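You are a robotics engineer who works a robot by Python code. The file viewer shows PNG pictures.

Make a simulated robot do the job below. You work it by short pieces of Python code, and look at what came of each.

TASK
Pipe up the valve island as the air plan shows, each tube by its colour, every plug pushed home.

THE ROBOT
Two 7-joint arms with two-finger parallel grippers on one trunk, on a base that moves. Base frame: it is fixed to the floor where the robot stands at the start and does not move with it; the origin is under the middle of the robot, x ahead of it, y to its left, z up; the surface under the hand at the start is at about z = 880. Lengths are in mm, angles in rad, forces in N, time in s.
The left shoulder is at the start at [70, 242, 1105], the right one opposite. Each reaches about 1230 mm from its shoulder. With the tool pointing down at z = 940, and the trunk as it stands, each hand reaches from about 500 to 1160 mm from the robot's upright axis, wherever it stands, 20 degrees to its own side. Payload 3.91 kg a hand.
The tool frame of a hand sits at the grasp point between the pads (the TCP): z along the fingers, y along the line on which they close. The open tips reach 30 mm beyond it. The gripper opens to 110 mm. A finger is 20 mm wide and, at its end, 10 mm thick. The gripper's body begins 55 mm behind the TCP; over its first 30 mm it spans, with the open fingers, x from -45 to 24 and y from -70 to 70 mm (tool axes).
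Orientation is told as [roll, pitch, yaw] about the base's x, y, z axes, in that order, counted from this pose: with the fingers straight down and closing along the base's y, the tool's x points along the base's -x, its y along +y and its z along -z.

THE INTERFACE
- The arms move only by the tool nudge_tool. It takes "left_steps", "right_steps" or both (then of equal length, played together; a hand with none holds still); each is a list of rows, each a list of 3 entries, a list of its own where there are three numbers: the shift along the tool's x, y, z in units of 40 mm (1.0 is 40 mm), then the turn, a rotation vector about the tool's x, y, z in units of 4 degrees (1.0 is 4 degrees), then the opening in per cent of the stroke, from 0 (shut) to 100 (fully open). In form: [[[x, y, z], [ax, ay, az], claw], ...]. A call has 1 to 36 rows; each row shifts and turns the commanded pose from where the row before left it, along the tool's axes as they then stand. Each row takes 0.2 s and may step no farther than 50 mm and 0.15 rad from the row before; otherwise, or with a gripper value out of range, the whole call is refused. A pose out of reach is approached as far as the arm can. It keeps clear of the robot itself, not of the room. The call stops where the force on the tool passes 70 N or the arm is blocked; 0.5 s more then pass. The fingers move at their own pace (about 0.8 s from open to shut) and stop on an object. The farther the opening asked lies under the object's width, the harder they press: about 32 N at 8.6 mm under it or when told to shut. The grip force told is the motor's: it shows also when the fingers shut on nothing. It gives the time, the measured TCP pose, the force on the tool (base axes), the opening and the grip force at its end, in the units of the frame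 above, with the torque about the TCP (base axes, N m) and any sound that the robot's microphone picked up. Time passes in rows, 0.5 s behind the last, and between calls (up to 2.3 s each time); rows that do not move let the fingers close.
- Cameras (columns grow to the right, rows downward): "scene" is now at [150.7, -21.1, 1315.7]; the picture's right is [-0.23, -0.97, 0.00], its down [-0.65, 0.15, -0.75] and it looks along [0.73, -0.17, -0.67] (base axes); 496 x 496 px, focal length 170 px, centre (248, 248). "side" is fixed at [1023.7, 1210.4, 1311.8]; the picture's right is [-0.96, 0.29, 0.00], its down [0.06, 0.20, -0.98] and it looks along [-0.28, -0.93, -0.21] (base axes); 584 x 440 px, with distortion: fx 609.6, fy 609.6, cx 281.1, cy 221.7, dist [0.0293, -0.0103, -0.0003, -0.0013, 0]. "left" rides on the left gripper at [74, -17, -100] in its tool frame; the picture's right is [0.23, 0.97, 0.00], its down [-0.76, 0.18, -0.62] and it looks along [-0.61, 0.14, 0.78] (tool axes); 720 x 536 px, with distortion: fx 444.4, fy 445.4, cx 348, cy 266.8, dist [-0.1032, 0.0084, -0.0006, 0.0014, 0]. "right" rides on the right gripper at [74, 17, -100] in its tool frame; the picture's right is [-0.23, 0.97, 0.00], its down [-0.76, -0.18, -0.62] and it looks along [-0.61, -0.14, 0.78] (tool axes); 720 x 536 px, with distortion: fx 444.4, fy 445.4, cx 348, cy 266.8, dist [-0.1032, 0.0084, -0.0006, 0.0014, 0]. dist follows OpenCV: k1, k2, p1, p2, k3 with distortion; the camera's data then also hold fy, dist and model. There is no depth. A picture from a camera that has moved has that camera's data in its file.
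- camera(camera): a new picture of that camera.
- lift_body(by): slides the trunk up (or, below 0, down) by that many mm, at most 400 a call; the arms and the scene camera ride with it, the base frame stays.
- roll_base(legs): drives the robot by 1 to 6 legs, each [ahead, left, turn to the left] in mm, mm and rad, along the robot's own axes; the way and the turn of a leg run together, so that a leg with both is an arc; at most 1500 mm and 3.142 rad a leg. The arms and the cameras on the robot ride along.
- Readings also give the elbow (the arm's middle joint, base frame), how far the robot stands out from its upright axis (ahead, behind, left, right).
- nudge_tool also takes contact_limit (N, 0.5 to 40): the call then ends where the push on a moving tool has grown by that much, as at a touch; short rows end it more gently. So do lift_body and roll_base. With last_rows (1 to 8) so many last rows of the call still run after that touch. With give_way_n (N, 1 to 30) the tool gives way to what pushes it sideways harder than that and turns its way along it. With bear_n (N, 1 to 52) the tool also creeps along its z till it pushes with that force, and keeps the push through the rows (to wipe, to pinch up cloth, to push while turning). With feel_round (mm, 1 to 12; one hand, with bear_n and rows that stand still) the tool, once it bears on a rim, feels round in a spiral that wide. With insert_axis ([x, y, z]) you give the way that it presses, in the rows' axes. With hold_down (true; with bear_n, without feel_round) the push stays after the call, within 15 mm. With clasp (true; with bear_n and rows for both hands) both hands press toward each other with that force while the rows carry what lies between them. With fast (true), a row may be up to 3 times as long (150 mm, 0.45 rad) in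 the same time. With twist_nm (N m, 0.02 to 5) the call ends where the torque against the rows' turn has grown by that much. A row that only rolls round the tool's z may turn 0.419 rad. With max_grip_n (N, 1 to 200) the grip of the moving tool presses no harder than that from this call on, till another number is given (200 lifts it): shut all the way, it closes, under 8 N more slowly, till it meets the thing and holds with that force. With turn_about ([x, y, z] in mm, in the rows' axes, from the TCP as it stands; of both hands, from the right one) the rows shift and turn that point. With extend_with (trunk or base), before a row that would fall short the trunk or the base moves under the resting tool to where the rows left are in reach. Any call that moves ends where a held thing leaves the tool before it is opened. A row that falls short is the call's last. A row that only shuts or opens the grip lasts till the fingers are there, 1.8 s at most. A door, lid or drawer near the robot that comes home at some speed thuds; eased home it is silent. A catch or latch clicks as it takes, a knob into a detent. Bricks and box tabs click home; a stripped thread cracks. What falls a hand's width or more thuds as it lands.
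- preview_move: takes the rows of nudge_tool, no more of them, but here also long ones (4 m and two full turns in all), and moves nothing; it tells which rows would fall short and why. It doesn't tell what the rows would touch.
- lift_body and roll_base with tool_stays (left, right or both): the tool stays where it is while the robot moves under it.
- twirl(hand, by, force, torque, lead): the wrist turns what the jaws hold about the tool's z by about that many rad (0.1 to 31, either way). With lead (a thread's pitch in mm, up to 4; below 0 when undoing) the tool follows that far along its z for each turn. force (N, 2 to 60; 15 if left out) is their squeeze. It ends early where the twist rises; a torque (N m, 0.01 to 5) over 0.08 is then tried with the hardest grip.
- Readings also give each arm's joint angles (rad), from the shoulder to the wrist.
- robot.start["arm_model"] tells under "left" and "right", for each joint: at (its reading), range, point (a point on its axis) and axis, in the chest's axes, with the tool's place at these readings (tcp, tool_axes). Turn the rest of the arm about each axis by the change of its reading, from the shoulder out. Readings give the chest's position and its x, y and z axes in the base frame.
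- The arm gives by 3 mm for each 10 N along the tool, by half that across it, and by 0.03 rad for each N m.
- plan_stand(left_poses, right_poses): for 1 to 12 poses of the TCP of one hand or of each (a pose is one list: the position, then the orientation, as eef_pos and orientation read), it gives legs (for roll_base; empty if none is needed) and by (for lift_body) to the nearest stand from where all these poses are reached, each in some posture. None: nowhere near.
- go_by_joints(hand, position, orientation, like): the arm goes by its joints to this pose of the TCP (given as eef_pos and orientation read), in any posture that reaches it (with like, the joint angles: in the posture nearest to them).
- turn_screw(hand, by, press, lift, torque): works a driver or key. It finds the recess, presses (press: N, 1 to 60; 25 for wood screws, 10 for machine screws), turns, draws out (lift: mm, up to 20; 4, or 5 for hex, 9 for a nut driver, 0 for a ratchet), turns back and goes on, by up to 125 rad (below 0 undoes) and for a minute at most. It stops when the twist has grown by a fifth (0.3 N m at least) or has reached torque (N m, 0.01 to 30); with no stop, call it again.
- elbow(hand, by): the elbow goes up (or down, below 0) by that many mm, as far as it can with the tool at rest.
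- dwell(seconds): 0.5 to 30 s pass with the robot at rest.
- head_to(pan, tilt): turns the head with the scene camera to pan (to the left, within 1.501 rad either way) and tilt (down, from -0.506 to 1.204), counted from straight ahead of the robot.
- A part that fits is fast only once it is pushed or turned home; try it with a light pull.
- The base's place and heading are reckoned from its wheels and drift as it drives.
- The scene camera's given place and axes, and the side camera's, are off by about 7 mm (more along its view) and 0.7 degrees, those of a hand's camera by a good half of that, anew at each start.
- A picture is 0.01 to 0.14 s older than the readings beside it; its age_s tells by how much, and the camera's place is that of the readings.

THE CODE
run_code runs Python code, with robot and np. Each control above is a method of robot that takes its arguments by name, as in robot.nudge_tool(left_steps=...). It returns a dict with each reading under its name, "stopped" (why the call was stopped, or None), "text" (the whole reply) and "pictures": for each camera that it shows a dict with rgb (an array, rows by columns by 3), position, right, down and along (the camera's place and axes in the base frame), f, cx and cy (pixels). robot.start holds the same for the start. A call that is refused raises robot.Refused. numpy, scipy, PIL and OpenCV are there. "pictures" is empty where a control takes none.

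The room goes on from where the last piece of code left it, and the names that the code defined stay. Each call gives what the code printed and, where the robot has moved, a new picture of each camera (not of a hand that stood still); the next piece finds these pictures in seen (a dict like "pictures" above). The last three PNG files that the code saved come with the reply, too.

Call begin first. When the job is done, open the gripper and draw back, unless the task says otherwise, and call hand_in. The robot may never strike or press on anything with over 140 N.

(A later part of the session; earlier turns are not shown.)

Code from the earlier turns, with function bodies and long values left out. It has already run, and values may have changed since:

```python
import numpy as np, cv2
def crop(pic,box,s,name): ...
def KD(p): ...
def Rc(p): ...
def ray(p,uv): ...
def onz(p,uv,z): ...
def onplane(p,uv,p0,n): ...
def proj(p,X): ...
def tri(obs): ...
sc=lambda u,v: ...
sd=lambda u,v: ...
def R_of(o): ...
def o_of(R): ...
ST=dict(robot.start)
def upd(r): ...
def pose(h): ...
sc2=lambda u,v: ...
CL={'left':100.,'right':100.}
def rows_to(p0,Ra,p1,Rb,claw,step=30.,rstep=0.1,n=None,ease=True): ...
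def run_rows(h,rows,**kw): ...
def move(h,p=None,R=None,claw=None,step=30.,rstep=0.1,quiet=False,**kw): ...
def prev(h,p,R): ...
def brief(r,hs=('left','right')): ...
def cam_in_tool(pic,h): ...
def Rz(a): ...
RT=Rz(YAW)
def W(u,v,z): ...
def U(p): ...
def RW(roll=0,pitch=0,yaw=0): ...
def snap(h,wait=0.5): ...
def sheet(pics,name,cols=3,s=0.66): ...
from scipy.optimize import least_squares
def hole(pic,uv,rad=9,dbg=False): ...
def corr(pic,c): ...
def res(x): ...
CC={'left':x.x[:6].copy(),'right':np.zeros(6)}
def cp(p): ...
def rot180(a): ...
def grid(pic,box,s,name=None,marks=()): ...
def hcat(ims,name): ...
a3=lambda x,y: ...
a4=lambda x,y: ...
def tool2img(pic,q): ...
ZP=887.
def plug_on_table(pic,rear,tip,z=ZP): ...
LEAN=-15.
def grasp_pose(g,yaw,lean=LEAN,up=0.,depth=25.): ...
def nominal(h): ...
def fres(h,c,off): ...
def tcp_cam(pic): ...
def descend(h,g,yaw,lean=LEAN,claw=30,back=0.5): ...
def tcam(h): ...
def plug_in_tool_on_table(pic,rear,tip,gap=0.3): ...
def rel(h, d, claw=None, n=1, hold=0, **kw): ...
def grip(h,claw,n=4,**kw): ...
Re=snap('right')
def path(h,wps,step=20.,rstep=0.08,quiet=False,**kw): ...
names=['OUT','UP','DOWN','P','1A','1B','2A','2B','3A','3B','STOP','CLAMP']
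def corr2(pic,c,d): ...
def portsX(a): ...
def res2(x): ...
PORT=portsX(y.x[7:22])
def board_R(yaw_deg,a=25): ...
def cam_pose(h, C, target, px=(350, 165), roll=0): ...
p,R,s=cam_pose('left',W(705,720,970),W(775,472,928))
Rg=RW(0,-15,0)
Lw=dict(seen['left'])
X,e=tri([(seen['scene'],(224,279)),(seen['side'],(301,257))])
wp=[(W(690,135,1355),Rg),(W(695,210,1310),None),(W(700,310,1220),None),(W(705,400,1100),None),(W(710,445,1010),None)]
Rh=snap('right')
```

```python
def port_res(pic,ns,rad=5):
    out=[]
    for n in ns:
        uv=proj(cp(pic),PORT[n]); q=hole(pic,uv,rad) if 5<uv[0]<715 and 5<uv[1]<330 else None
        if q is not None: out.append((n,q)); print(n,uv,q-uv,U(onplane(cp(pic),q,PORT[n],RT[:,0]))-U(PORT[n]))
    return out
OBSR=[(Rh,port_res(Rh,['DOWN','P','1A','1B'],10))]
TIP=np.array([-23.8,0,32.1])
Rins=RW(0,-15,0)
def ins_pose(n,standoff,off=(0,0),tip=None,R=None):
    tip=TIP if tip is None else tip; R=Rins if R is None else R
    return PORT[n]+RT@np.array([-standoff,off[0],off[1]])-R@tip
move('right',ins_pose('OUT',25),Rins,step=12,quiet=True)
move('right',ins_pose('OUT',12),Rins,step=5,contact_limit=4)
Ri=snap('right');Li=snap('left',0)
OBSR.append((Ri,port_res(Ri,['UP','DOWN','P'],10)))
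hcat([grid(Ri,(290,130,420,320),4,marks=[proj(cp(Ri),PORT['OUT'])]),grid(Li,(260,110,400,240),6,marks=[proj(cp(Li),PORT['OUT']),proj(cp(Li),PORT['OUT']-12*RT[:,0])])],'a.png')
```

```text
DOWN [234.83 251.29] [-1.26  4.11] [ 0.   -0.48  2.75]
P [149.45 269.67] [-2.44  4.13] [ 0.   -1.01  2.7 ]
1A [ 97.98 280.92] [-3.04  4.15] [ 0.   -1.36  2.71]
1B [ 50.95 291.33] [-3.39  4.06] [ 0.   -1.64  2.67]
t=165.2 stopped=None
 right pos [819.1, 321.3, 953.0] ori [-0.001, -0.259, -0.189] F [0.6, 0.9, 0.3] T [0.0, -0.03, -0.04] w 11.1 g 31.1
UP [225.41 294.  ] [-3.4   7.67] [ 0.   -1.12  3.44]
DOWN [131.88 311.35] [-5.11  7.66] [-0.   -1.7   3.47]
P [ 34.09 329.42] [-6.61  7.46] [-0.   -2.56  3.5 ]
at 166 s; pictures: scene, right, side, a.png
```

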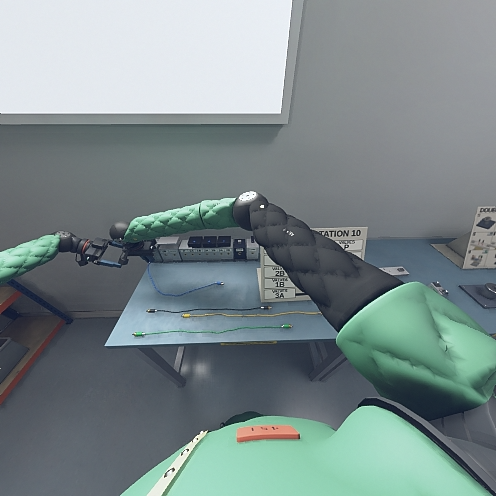

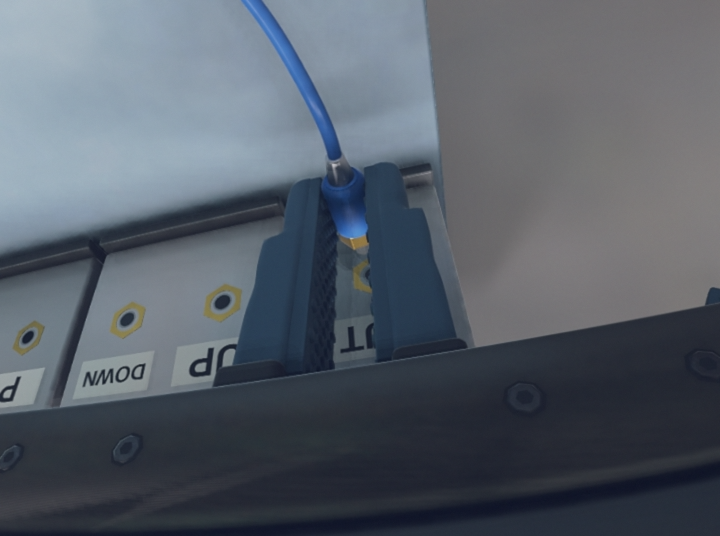

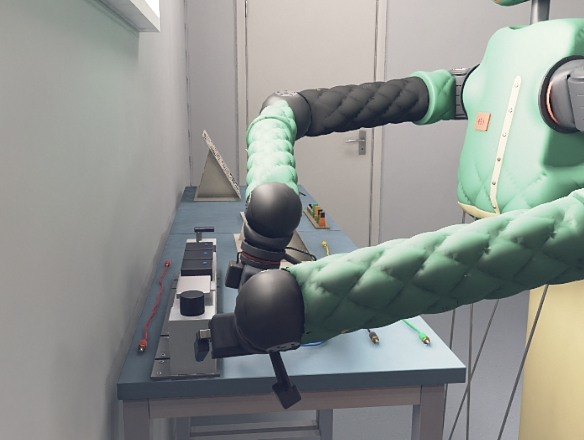

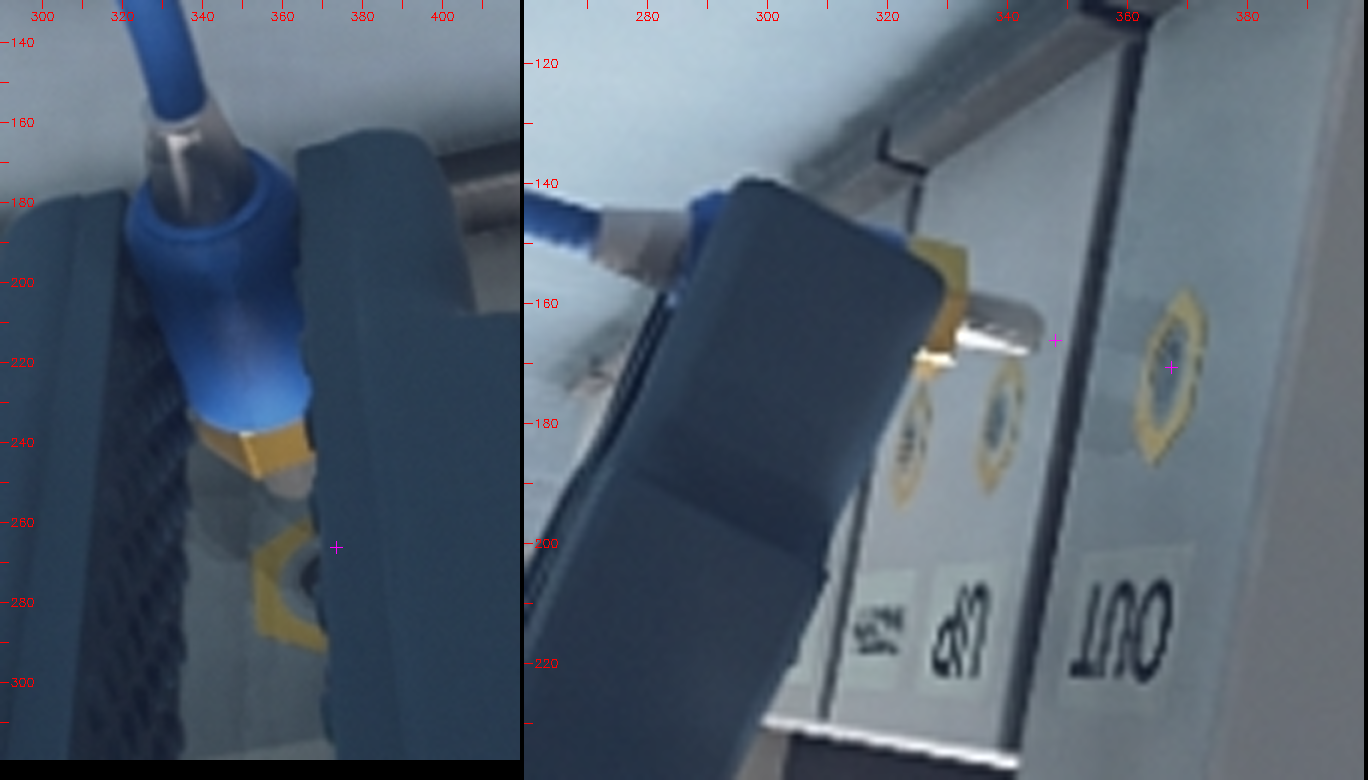

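```python
def fitR():
    def f(x):
        c=x[:6];d=x[7:].reshape(-1,6);out=[]
        for i,(pic,ob) in enumerate(OBSR):
            q=corr2(pic,c,d[i]); out+=[(proj(q,PORT[n])-uv)/0.4 for n,uv in ob]
        return np.concatenate(out+[fres('right',c,x[6])/1.3,[(x[6]-1.3)/0.4],c[:3]/3,c[3:]/0.007,d[:,:3].ravel()/0.6,d[:,3:].ravel()/0.001])
    y=least_squares(f,np.concatenate([CC['right'],[1.3],np.zeros(6*len(OBSR))]),x_scale='jac',loss='soft_l1',f_scale=2)
    print(y.x[:3],np.degrees(y.x[3:6]),y.x[6],y.x[7:].reshape(-1,6)[:,:3],np.round(fres('right',y.x[:6],y.x[6]),1))
    CC['right']=y.x[:6].copy()
fitR()
def anchor(pic,ob):
    # small pose correction of one picture so that the mapped ports fit
    c=CC[pic['h']]
    f=lambda d:np.concatenate([(proj(corr2(pic,c,d),PORT[n])-np.array(uv))/0.3 for n,uv in ob]+[d[:3]/0.7,d[3:]/0.0012])
    d=least_squares(f,np.zeros(6),x_scale=[1,1,1,.002,.002,.002]).x
    return corr2(pic,c,d)
bl=lambda x,y:(260+(x-524)/6-.5,110+y/6-.5)
Lc=anchor(Li,[('OUT',bl(1168,375)),('UP',bl(999,425)),('DOWN',bl(911,445))])
Rcam=anchor(Ri,OBSR[-1][1])
X,e=tri([(Lc,bl(1016,324)),(Rcam,(362,246.5))]); print('tip centre rel port',U(X)-U(PORT['OUT']),e,'in tool',Ri['Rt'].T@(X-tcp_cam(Ri)))
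X2,e=tri([(Lc,bl(598,232)),(Rcam,(333.8,155))]); print('rear rel port',U(X2)-U(PORT['OUT']),e,'in tool',Ri['Rt'].T@(X2-tcp_cam(Ri)))
print(U(Ri['tcp']),U(tcp_cam(Ri)),U(ins_pose('OUT',12)))
plug_in_tool_on_table(Re,(333.8,155),(362,246.5))
```

```text
[-0.57  0.57  7.74] [-0.32 -0.04 -0.41] 1.2205684154682106 [[-0.23 -0.02 -0.28]
 [-0.23  0.53 -1.75]] [-0.9 -1.1  0.5  0.2 -0.6  0.2 -0.5  1.8 -1.2 -1.4  0.5  4.   0.4  0.2
 -0.4 -1.3  1.2  5.8  0.7 -0.8]
tip centre rel port [-15.58  -1.01  -1.39] [0.3, 0.3] in tool [-18.96  -0.27  34.01]
rear rel port [-56.44  -0.72  -1.28] [0.0, 0.0] in tool [20.5   0.12 23.4 ]
[742.55 471.65 953.1 ] [744.57 471.07 954.1 ] [743.92 471.85 952.35]
rear [19.96  0.06 20.46] tipc [-19.5   -0.3   30.83] len 40.8 body mid [ 2.15 -0.1  25.14] yaw -0.5
at 166 s; pictures: none, as the robot has not moved
```

```python
def F(h): return U(ST.get(h+'_mean force',ST[h+'_contact_force']))
def log(h,r):
    extra=[l for l in r['text'].split('\n') if any(w in l for w in('sound','click','heard','microphone'))]
    print(U(pose(h)[0]),'F',F(h),'w',ST[h+'_gripper_width'],r['stopped'] or '',extra or '')
r=rel('right',[10,1.0,1.4],n=4,hold=3,contact_limit=6); log('right',r)
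for i in range(7):
    r=rel('right',[2,0,0],n=2,hold=3); log('right',r)
    if np.linalg.norm(F('right'))>8: break
Ri=snap('right',0);Li=snap('left',0)
hcat([grid(Ri,(290,130,420,320),4),grid(Li,(270,110,410,240),6)],'a.png')
```

```text
[752.53 471.66 953.7 ] F [ 0.3  -0.11 -0.37] w 11.1  
[756.04 471.93 953.8 ] F [ 0.03  0.12 -0.32] w 11.1  
[758.26 471.55 954.2 ] F [-1.45 -1.61 -2.26] w 11.2  
[758.62 472.84 953.8 ] F [-3.85 -2.8  -0.64] w 11.2  
[759.61 471.91 954.  ] F [-6.53 -2.94 -1.54] w 11.2  
[761.   472.08 953.7 ] F [-8.61 -1.12 -0.83] w 11.2
at 173 s; pictures: scene, right, side, a.png
```

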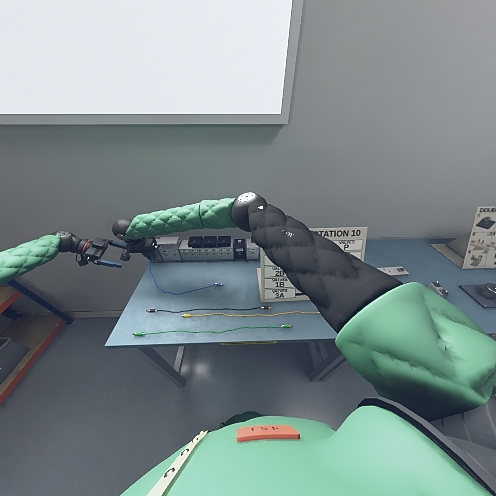

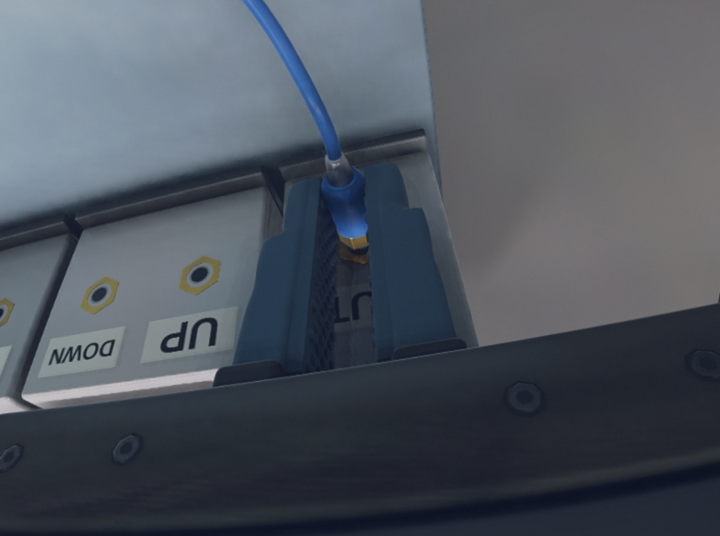

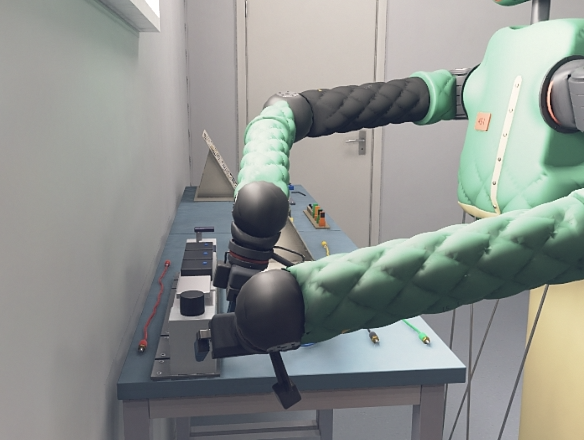

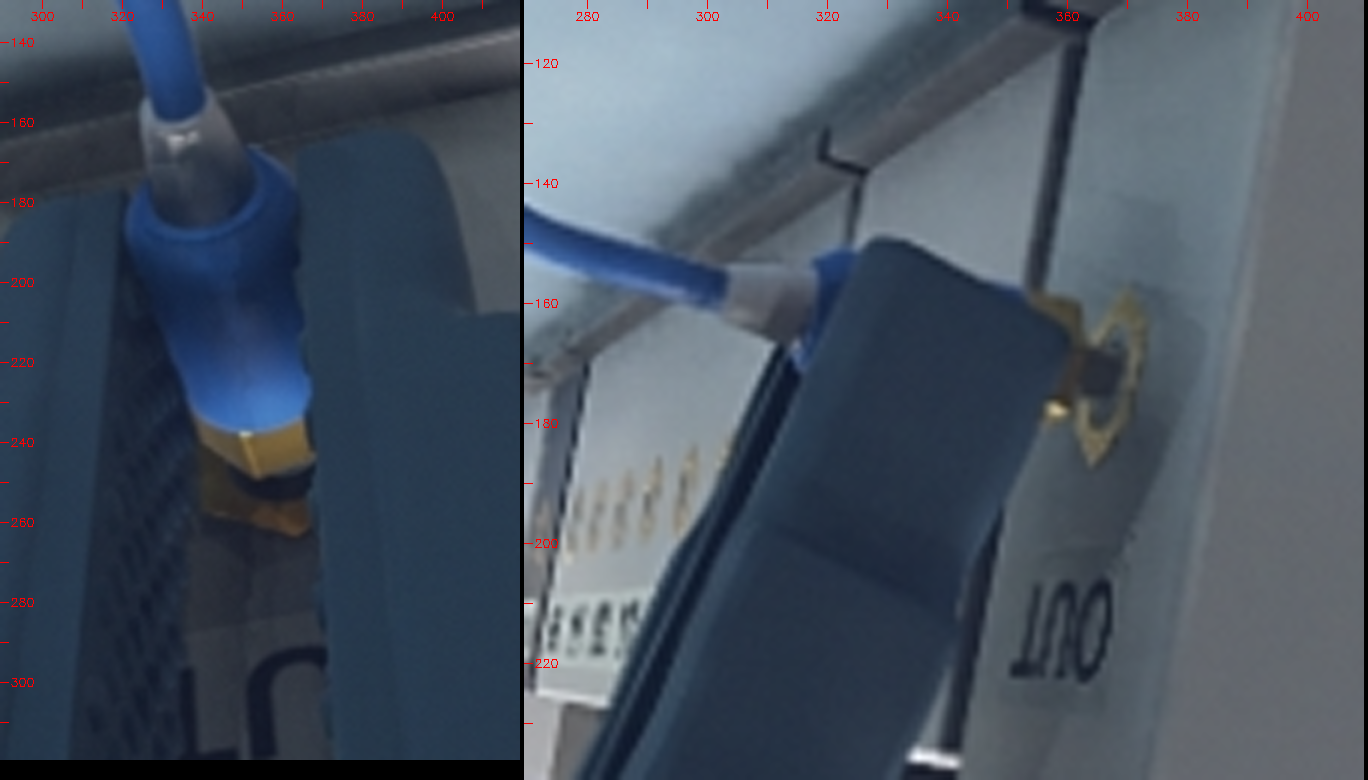

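```python
for i in range(10):
    r=rel('right',[1.5,0,0],n=1,hold=3); log('right',r)
    if np.linalg.norm(F('right'))>24: break
print(r['text'])
Ri=snap('right',0);Li=snap('left',0)
hcat([grid(Ri,(290,130,420,320),4),grid(Li,(270,110,410,240),6)],'a.png')
```

```text
[761.22 472.02 953.7 ] F [-9.69 -1.18 -0.99] w 11.2  
[762.1  472.19 954.1 ] F [-11.66  -1.4   -0.69] w 11.2  
[764.87 473.14 953.8 ] F [-9.36 -1.1  -0.84] w 11.2  ['heard: snap']
[765.38 472.12 952.9 ] F [-11.27  -1.49  -1.12] w 11.2  
[765.54 472.35 952.9 ] F [-16.83  -5.65  -0.7 ] w 11.2  
[765.56 472.25 953.  ] F [-19.06  -4.38  -0.78] w 11.2  
[765.73 472.39 953.1 ] F [-24.74  -7.48  -0.48] w 11.2  
time_s: 179.1
left_eef_pos: [844.6, 446.5, 973.7]
left_orientation: [0.004, -0.981, -1.594]
left_contact_force: [-0.7, -0.8, 0.8]
left_mean force: [-0.13, 0.13, 0.07]
left_wrist_torque: [-0.02, 0.0, 0.0]
left_gripper_width: 109.8
left_grasp_force: 0.0
left_joint angles: [1.241, 1.037, -1.485, 1.293, 2.477, -1.234, -1.644]
left_elbow: [360.8, 687.3, 1211.8]
right_eef_pos: [841.8, 317.6, 953.1]
right_orientation: [-0.009, -0.239, -0.185]
right_contact_force: [-25.4, -3.0, -1.3]
right_mean force: [-25.71, -2.62, -0.48]
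right_wrist_torque: [-0.1, 0.57, -0.16]
right_gripper_width: 11.2
right_grasp_force: 31.0
right_joint angles: [1.496, -0.147, -1.801, 1.091, -1.787, 1.316, -1.649]
right_elbow: [598.5, -125.1, 1260.0]
right joints allow a turn about the tool's z of: [5.061, -1.222]
trunk travel left (down, up): [-750.0, 190.0]
robot x, y, heading: [2.5, -0.4, 0.001]
stands out: [916.0, 270.0, 776.0, 313.0]
chest position: [10.7, 7.0, 1307.2]
chest axes: [[1.0, 0.0, -0.0081], [0.0, 1.0, -0.0055], [0.0081, 0.0055, 1.0]]
head pan, tilt: [-0.227, 0.721]
at 179 s; pictures: scene, right, side, a.png
```

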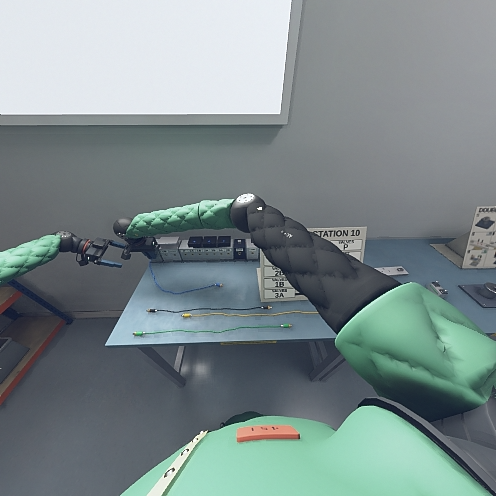

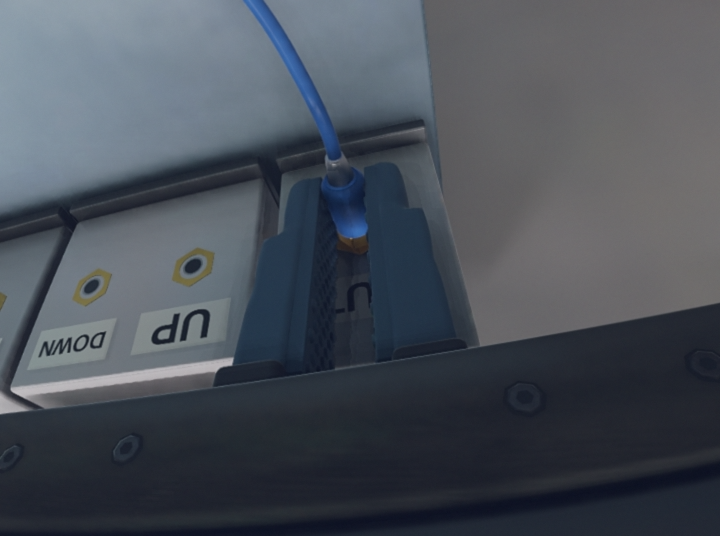

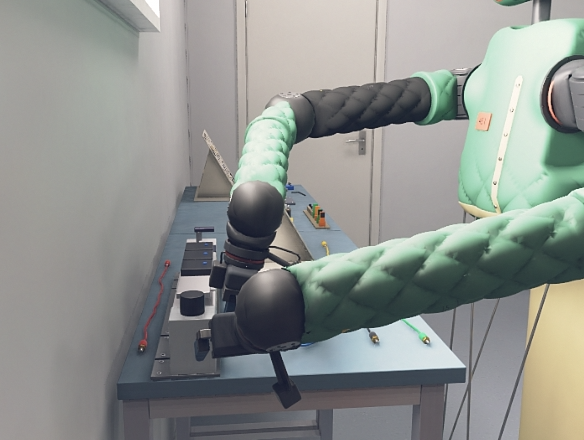

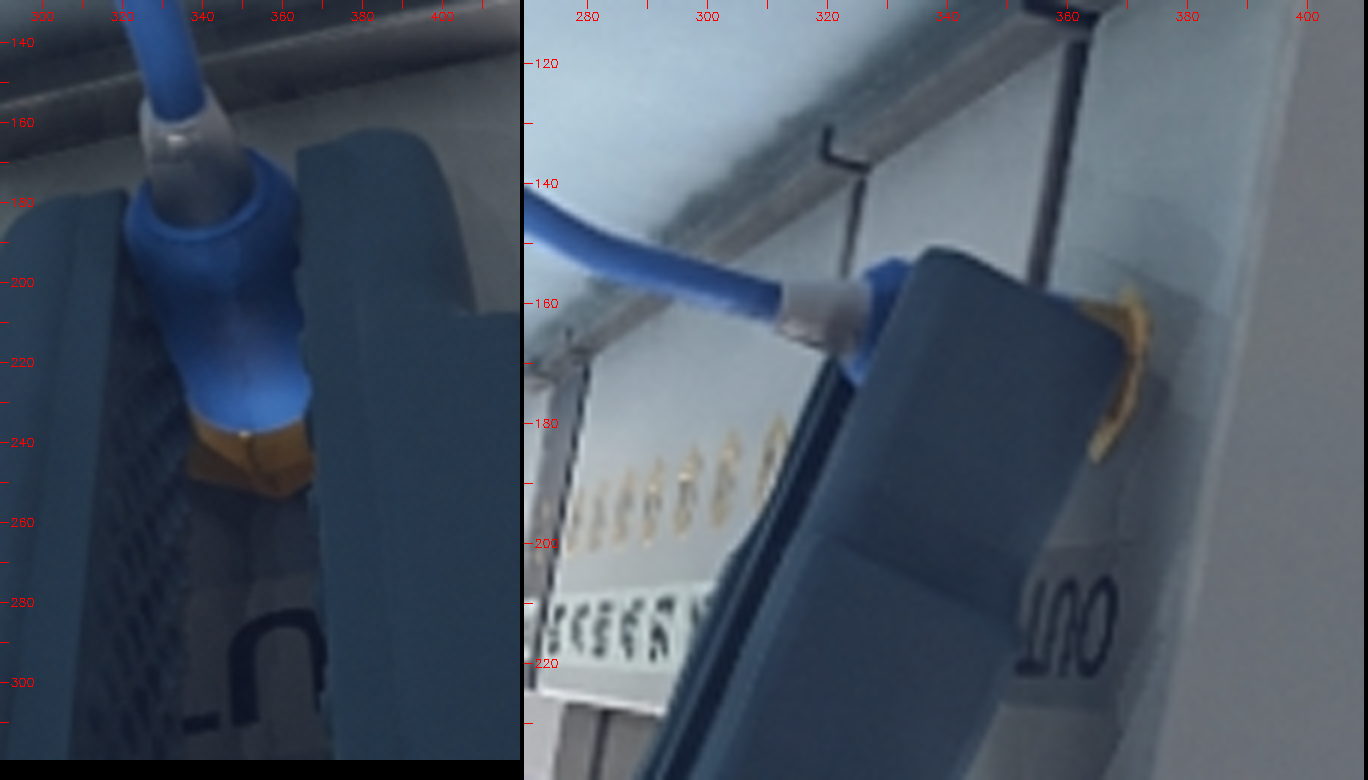

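```python
for i in range(12):
    f=F('right')[0]
    if f>3: break
    r=rel('right',[-(3 if f<-10 else 1.2),0,0],n=1,hold=3); log('right',r)
for i in range(4):
    r=rel('right',[1.2,0,0],n=1,hold=3); log('right',r)
    if F('right')[0]<-2: break
```

```text
[765.54 472.35 953.  ] F [-18.82  -6.85  -0.28] w 11.2  
[765.44 472.33 952.8 ] F [-12.74  -5.04  -0.32] w 11.2  
[765.24 472.29 952.7 ] F [-3.95 -2.88 -0.19] w 11.2  
[765.14 472.27 952.5 ] F [ 2.64 -1.4  -0.79] w 11.2  
[764.99 472.04 952.5 ] F [ 5.65  2.16 -0.92] w 11.2  
[765.08 472.06 952.5 ] F [ 3.84  2.89 -1.23] w 11.2  
[765.08 472.06 952.6 ] F [ 0.85  2.02 -0.91] w 11.2  
[765.26 472.19 952.7 ] F [-3.03 -1.04 -0.05] w 11.2
at 186 s; pictures: scene, side
```

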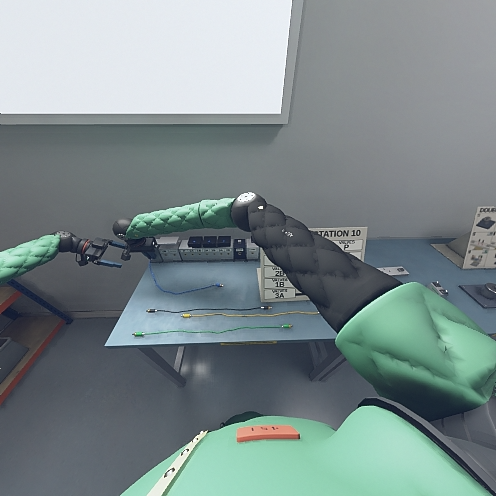

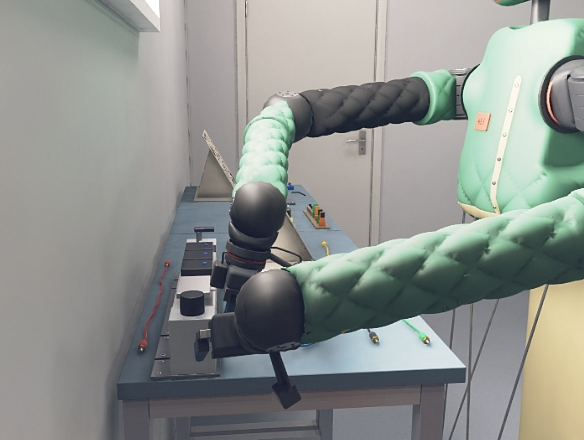

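```python
def tool2world_anch(cam,q):
    tc=tcam(cam['h']); return cam['position']+Rc(cam).T@(Rc(tc)@(np.array(q)-tc['position']))
print('own-camera estimate',U(tool2world_anch(Rcam,[-19.5,-0.3,30.83]))-U(PORT['OUT']))
def release(h,up=70):
    grip(h,23,n=3)
    p,R=pose(h)
    r=move(h,p-R[:,2]*25+W(-3,0,0),step=6,contact_limit=6,quiet=True)
    if not r['stopped']: r=move(h,p-R[:,2]*up+W(-15,0,0),step=15,quiet=True)
    return r
release('right')
Ri=snap('right');Li=snap('left',0)
hcat([grid(Ri,(280,60,420,220),5),grid(Li,(270,110,410,240),6)],'a.png')
path('right',[(W(690,430,1150),Rg),(W(600,50,1300),None),(W(560,-330,1330),None)],step=30)
```

```text
own-camera estimate [-16.58  -0.84  -0.13]
t=187.3 stopped=None
 right pos [842.5, 316.0, 953.1] ori [0.005, -0.255, -0.193] F [-0.2, 0.3, -0.2] T [0.01, 0.01, 0.01] w 25.8 g 0.0
t=198.4 stopped=None
 right pos [486.2, -427.3, 1331.5] ori [-0.007, -0.266, -0.189] F [0.1, -0.5, -0.2] T [0.0, 0.01, 0.01] w 25.8 g 0.0
 table frame [ 558.8  -326.68 1331.5 ] elbow [ 279.98 -739.67 1337.4 ] [1.936, 1.508, -1.391, 2.395, -1.393, 1.798, -2.058]
at 198 s; pictures: scene, right, side, a.png
```

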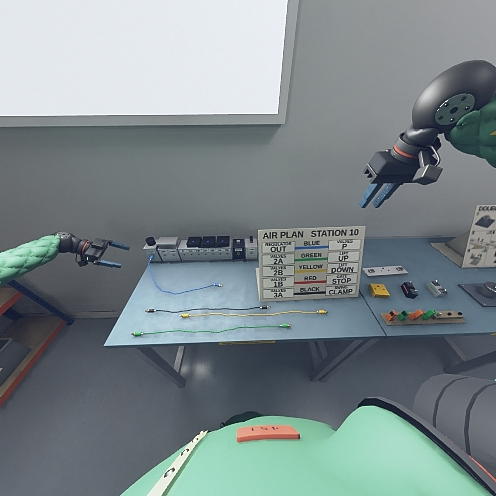

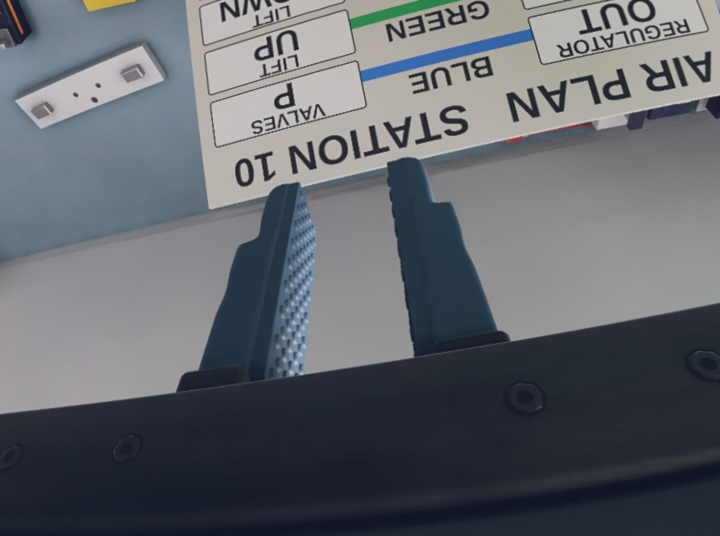

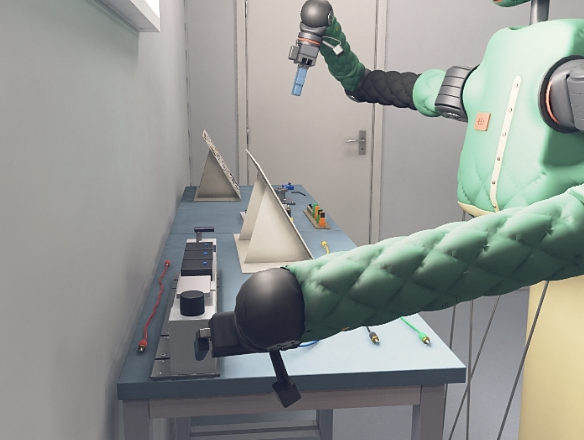

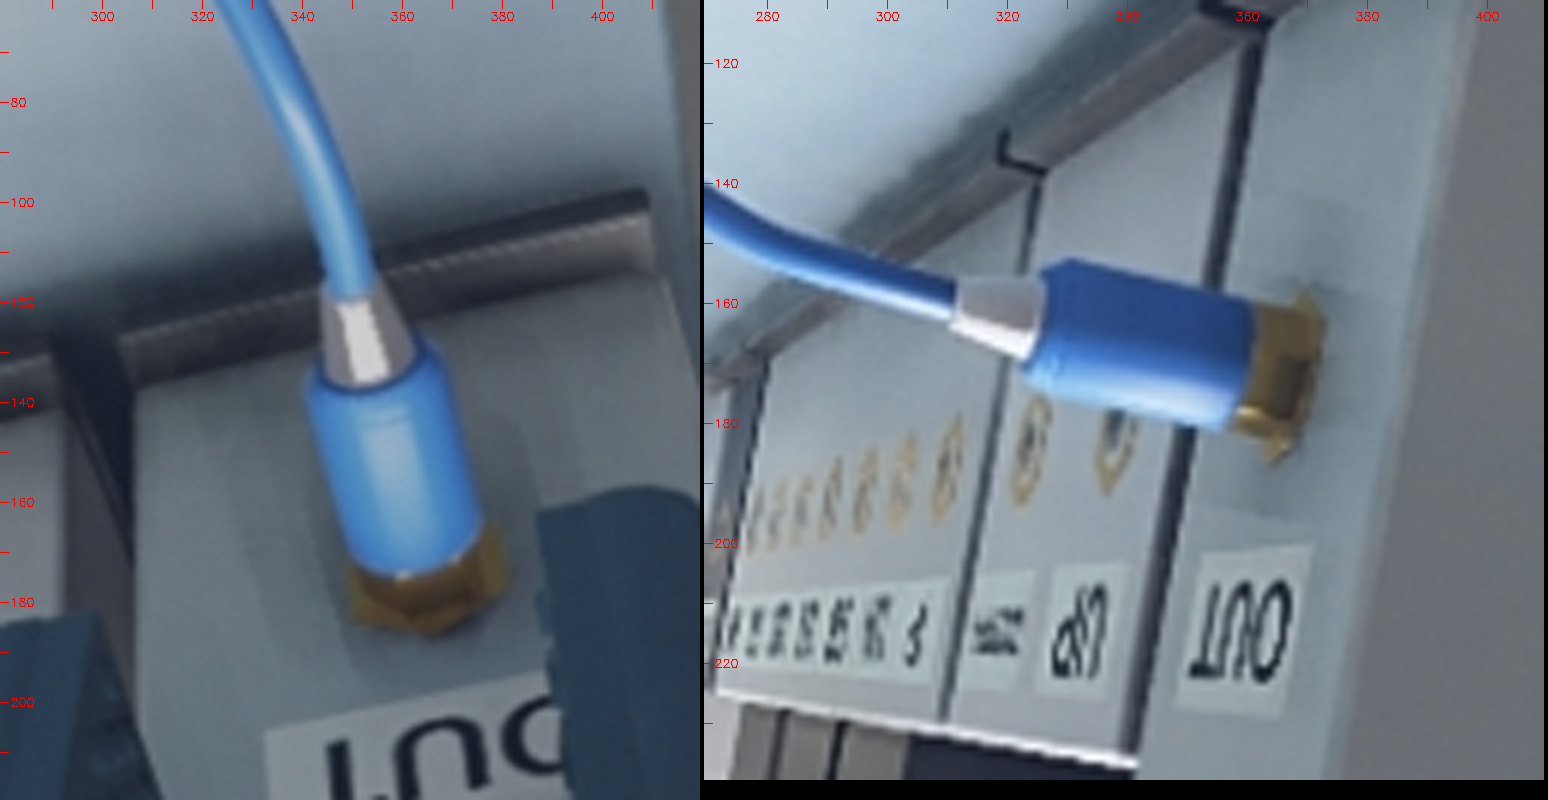

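```python
X=onz(seen['scene'],(218,285),880); print(U(X))
def hover(h,g,yaw,up=55,claw=40,via=None,lean=LEAN):
    p,R=grasp_pose(g,yaw,lean,up=up)
    CL[h]=claw
    if via: path(h,via+[(p,R)],step=28,rstep=0.11)
    else: move(h,p,R,claw=claw)
    pic=snap(h)
    return pic
X[2]=ZP
p0,Rl=pose('left')
H=hover('left',X,-85,up=70,via=[(W(680,600,1080),Rl),(W(630,300,1060),RW(0,-25,-85))])
grid(H,(260,40,460,240),4,'a.png')
```

```text
[618.3  126.99 880.  ]
t=203.6 stopped=None
 left pos [633.4, 30.6, 980.0] ori [0.002, -0.259, -1.68] F [0.4, 0.0, 0.0] T [-0.01, 0.01, 0.0] w 44.4 g 0.1
 table frame [615.92 150.9  980.  ] elbow [ 393.93  642.06 1274.9 ] [1.517, 0.686, -1.789, 2.065, 1.484, -1.117, -0.302]
at 204 s; pictures: scene, left, side, a.png
```

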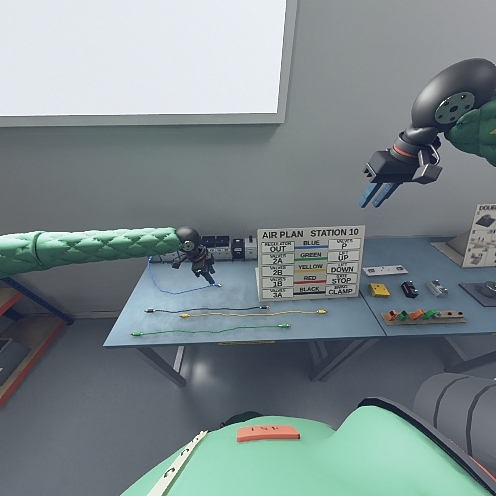

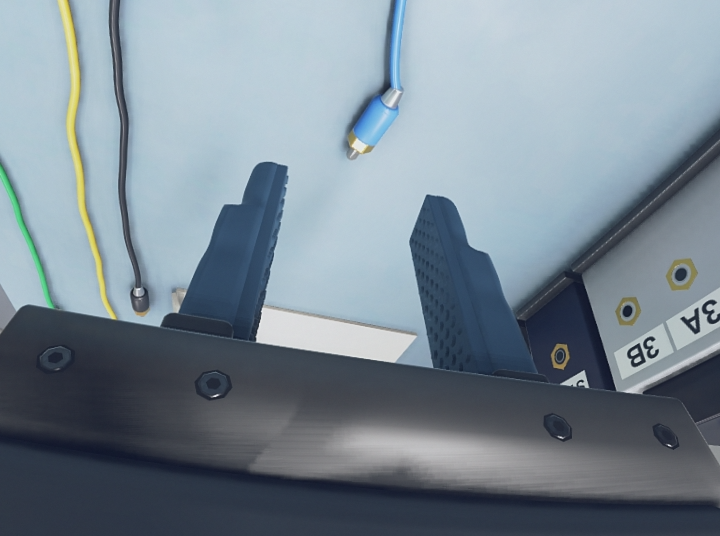

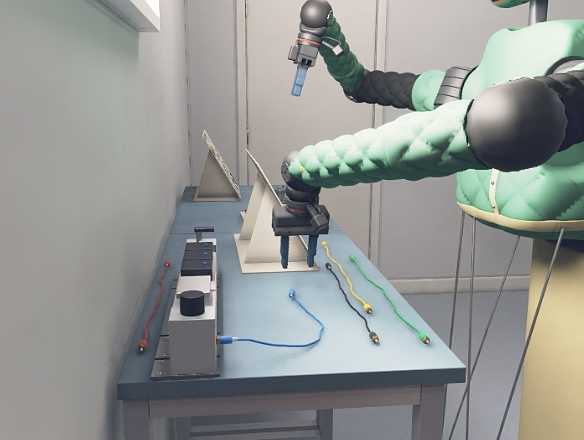

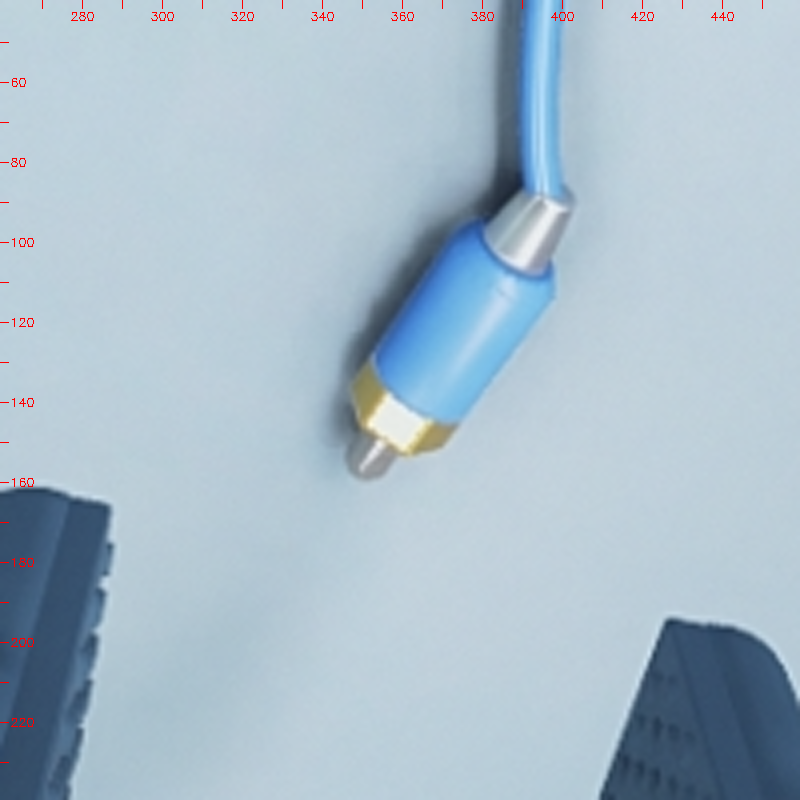

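```python
g,yw=plug_on_table(H,(397.5,88),(351.5,153.5))
p,R=grasp_pose(g,yw,up=25); move('left',p,R,quiet=True)
descend('left',g,yw,back=0.5)
Dn=snap('left'); print(U(tcp_cam(Dn)),ST['left_mean force'])
grid(Dn,(280,120,440,280),5,'a.png')
```

```text
plug body [625.48 136.17 887.  ] yaw -101.3 len 39.7
t=210.3 stopped=stopped in row 15 (left hand): the force on the tool changed by as much as was asked; the commanded pose now lies on the row's line, as far along as the tool got
 left pos [643.5, 23.1, 912.0] ori [0.0, -0.262, -1.963] F [-0.3, -0.5, 0.8] T [0.02, 0.06, 0.0] w 32.6 g 0.6
want [626.9  143.26 912.11] at [627.27 145.46 912.  ]
[627.01 144.04 911.61] [-0.34, 0.56, 1.22]
at 211 s; pictures: scene, left, side, a.png
```

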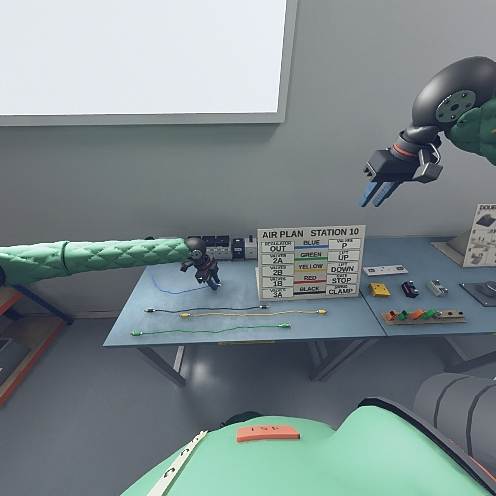

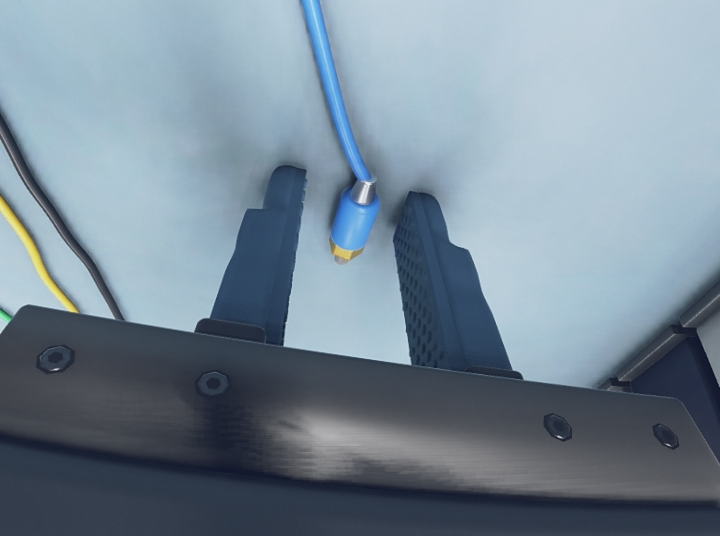

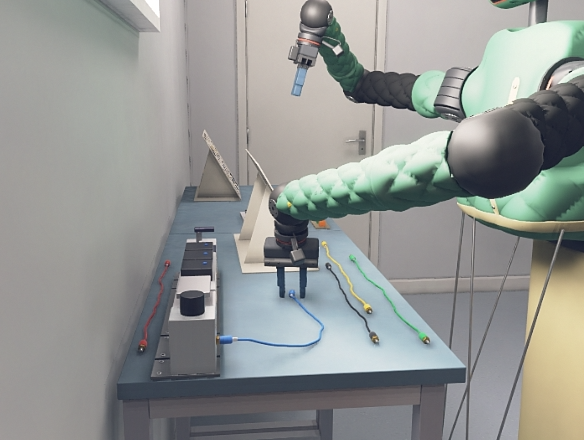

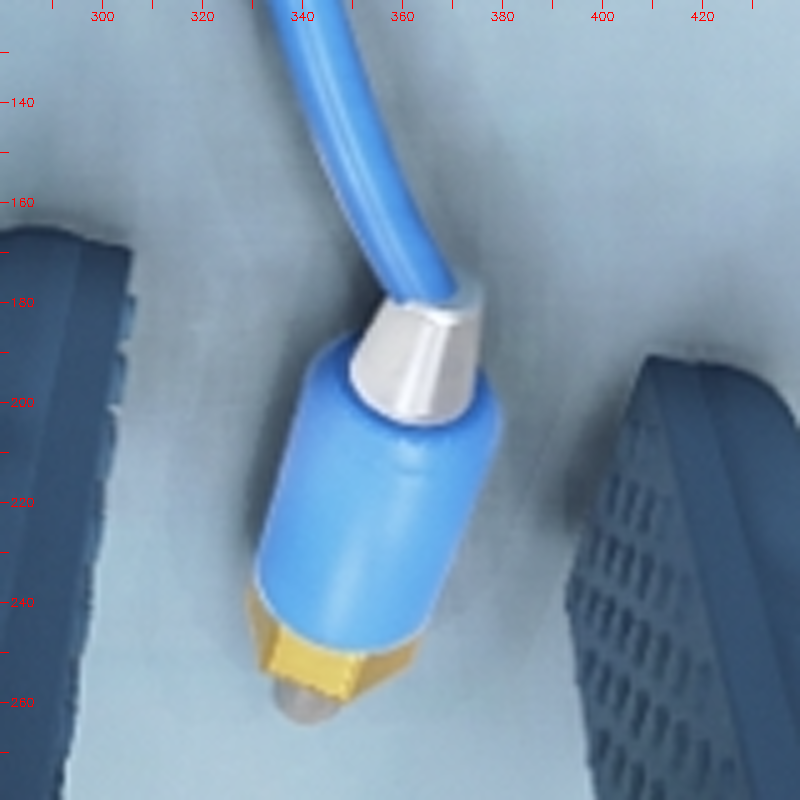

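```python
def center_close(h,pic,rear,tip,xwant=0.3):
    a,b=plug_in_tool_on_table(pic,rear,tip); m=a+(b-a)*18.5/41
    R=pic['Rt']; fw=-R[:,0].copy(); fw[2]=0; fw/=np.linalg.norm(fw)
    d=-fw*(m[0]-xwant)/0.966+R[:,1]*m[1]+[0,0,0.3]
    print('shift',U(d)); rel(h,U(d),n=2)
    grip(h,0,max_grip_n=10); grip(h,0,max_grip_n=200)
    return snap(h)
G=center_close('left',Dn,(367.5,176),(340.5,257))
brief(rel('left',[0,5,45],n=5),['left'])
G2=snap('left')
hcat([grid(G,(300,140,420,290),5),grid(G2,(300,140,420,290),5)],'a.png')
```

```text
rear [16.    1.03 21.46] tipc [-23.27   1.03  31.99] len 40.7 body mid [-1.72  1.03 26.21] yaw 0.0
shift [ 0.59 -2.25  0.3 ]
t=214.1 stopped=None
 left pos [642.4, 19.5, 913.0] ori [-0.002, -0.264, -1.963] F [0.2, 0.0, -0.7] T [-0.02, 0.03, -0.02] w 12.1 g 9.0
t=215.0 stopped=None
 left pos [642.0, 19.5, 913.3] ori [-0.005, -0.264, -1.962] F [1.0, -0.9, 0.1] T [0.0, -0.01, 0.0] w 11.6 g 31.2
t=217.0 stopped=None
 left pos [644.2, 24.2, 956.3] ori [-0.004, -0.264, -1.96] F [-0.1, -0.3, -0.1] T [-0.01, -0.01, -0.05] w 11.5 g 31.2
at 217 s; pictures: scene, left, side, a.png
```

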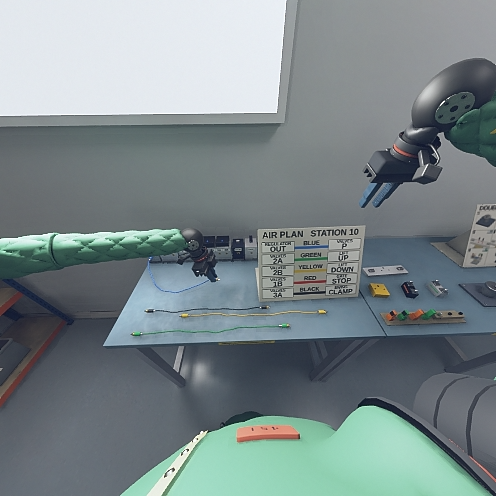

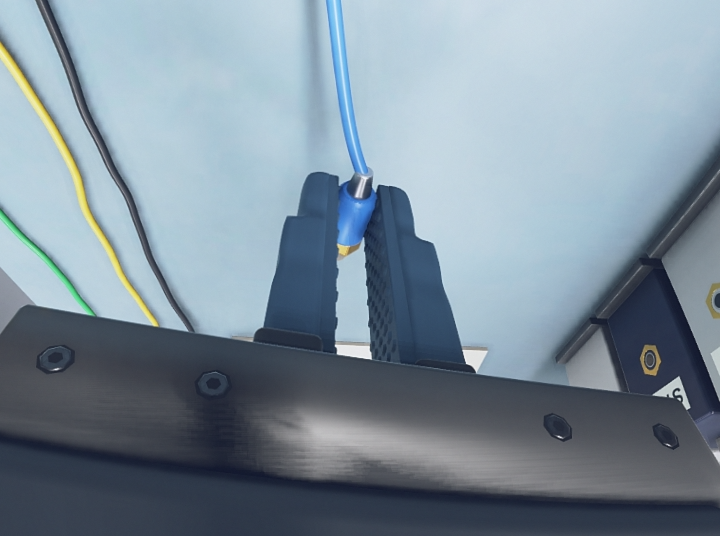

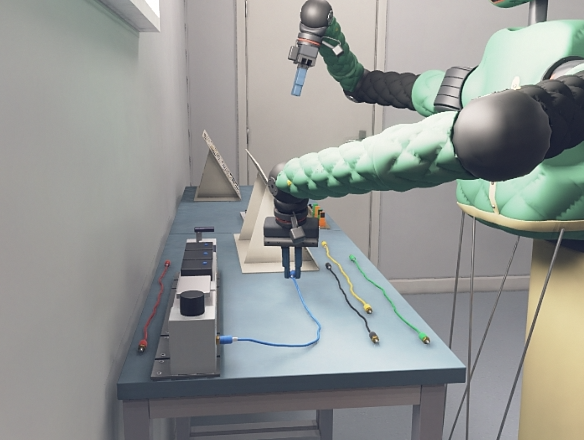

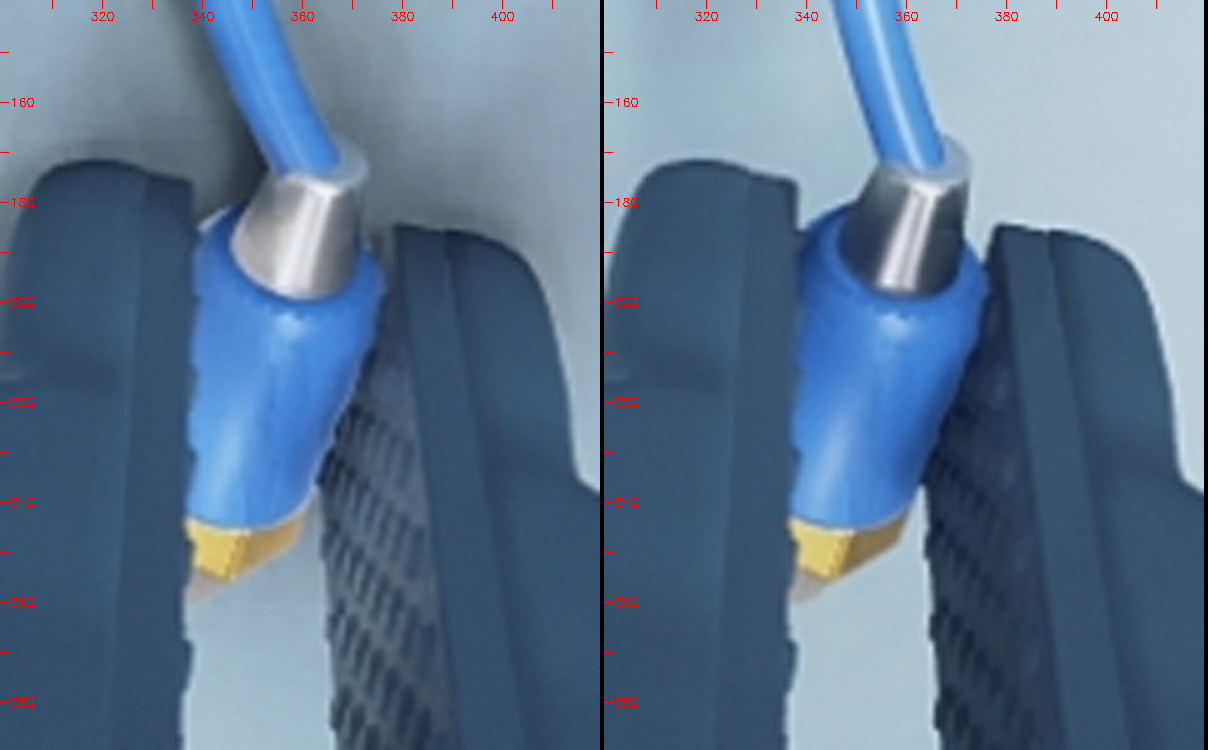

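```python
AX=np.array([-np.cos(np.radians(15)),0,np.sin(np.radians(15))])
HELD={}
def set_held(h,pic,rear,tip,gap=0.5):
    a,b=plug_in_tool_on_table(pic,rear,tip,gap); HELD[h]={'tipc':b,'rear':a,'end':b+3*(b-a)/np.linalg.norm(b-a)}
USED={'OUT'}
def aim(h,n,zbias=-0.4):
    pic=snap(h); ob=[]
    for m in names:
        if m in USED or m==n: continue
        uv=proj(cp(pic),PORT[m])
        if 12<uv[0]<708 and 20<uv[1]<(300+uv[0]*0.12 if h=='left' else 395-uv[0]*0.14) and not (265<uv[0]<470 if h=='left' else 232<uv[0]<452) and abs(U(PORT[m])[1]-U(PORT[n])[1])<150:
            q=hole(pic,uv,6)
            if q is not None and np.linalg.norm(q-uv)<8: ob.append((m,q))
    cam=anchor(pic,ob) if ob else cp(pic)
    off=U(tool2world_anch(cam,HELD[h]['end']))-U(PORT[n]); raw=U(tool2world_anch(cp(pic),HELD[h]['end']))-U(PORT[n])
    off[2]+=zbias
    print('anchors',[(m,np.round(proj(cam,PORT[m])-q,1).tolist()) for m,q in ob],'tip end rel',n,off,'raw',raw,'ori',np.degrees(o_of(RT.T@pic['Rt'])))
    pic['cam']=cam
    return pic,off
def to_port(h,n,via=()):
    e=HELD[h]['end']
    r=path(h,list(via)+[(ins_pose(n,35,(0,12),tip=e),Rins)],step=18,rstep=0.09)
    if r['stopped']: return None,None
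    r=move(h,ins_pose(n,10,tip=e),Rins,step=5,contact_limit=4,quiet=True)
    return aim(h,n)
set_held('left',G,(364,171.3),(337.3,252.7))
A,off=to_port('left','P',via=[(W(660,220,995),RW(0,-15,-55))])
grid(A,(200,130,520,350),3,'a.png',[proj(A['cam'],PORT['P'])])
```

```text
rear [17.36 -0.4  21.28] tipc [-21.43  -0.56  31.76] len 40.2 body mid [-0.14 -0.47 26.01] yaw -0.2
t=222.1 stopped=None
 left pos [767.0, 169.2, 964.2] ori [0.004, -0.261, -0.187] F [-0.6, -0.2, 0.1] T [0.03, 0.0, 0.01] w 11.6 g 30.9
 table frame [720.62 312.44 964.2 ] elbow [ 348.03  684.28 1262.3 ] [1.471, 0.803, -1.745, 1.913, 1.185, -1.215, 1.011]
anchors [('UP', [-0.1, -0.0]), ('1A', [-0.1, -0.0]), ('1B', [0.1, 0.0]), ('2A', [-0.0, -0.0])] tip end rel P [-9.44 -0.46  1.23] raw [-9.21  0.21  3.05] ori [ -0.4  -15.47  -0.17]
at 225 s; pictures: scene, left, side, a.png
```

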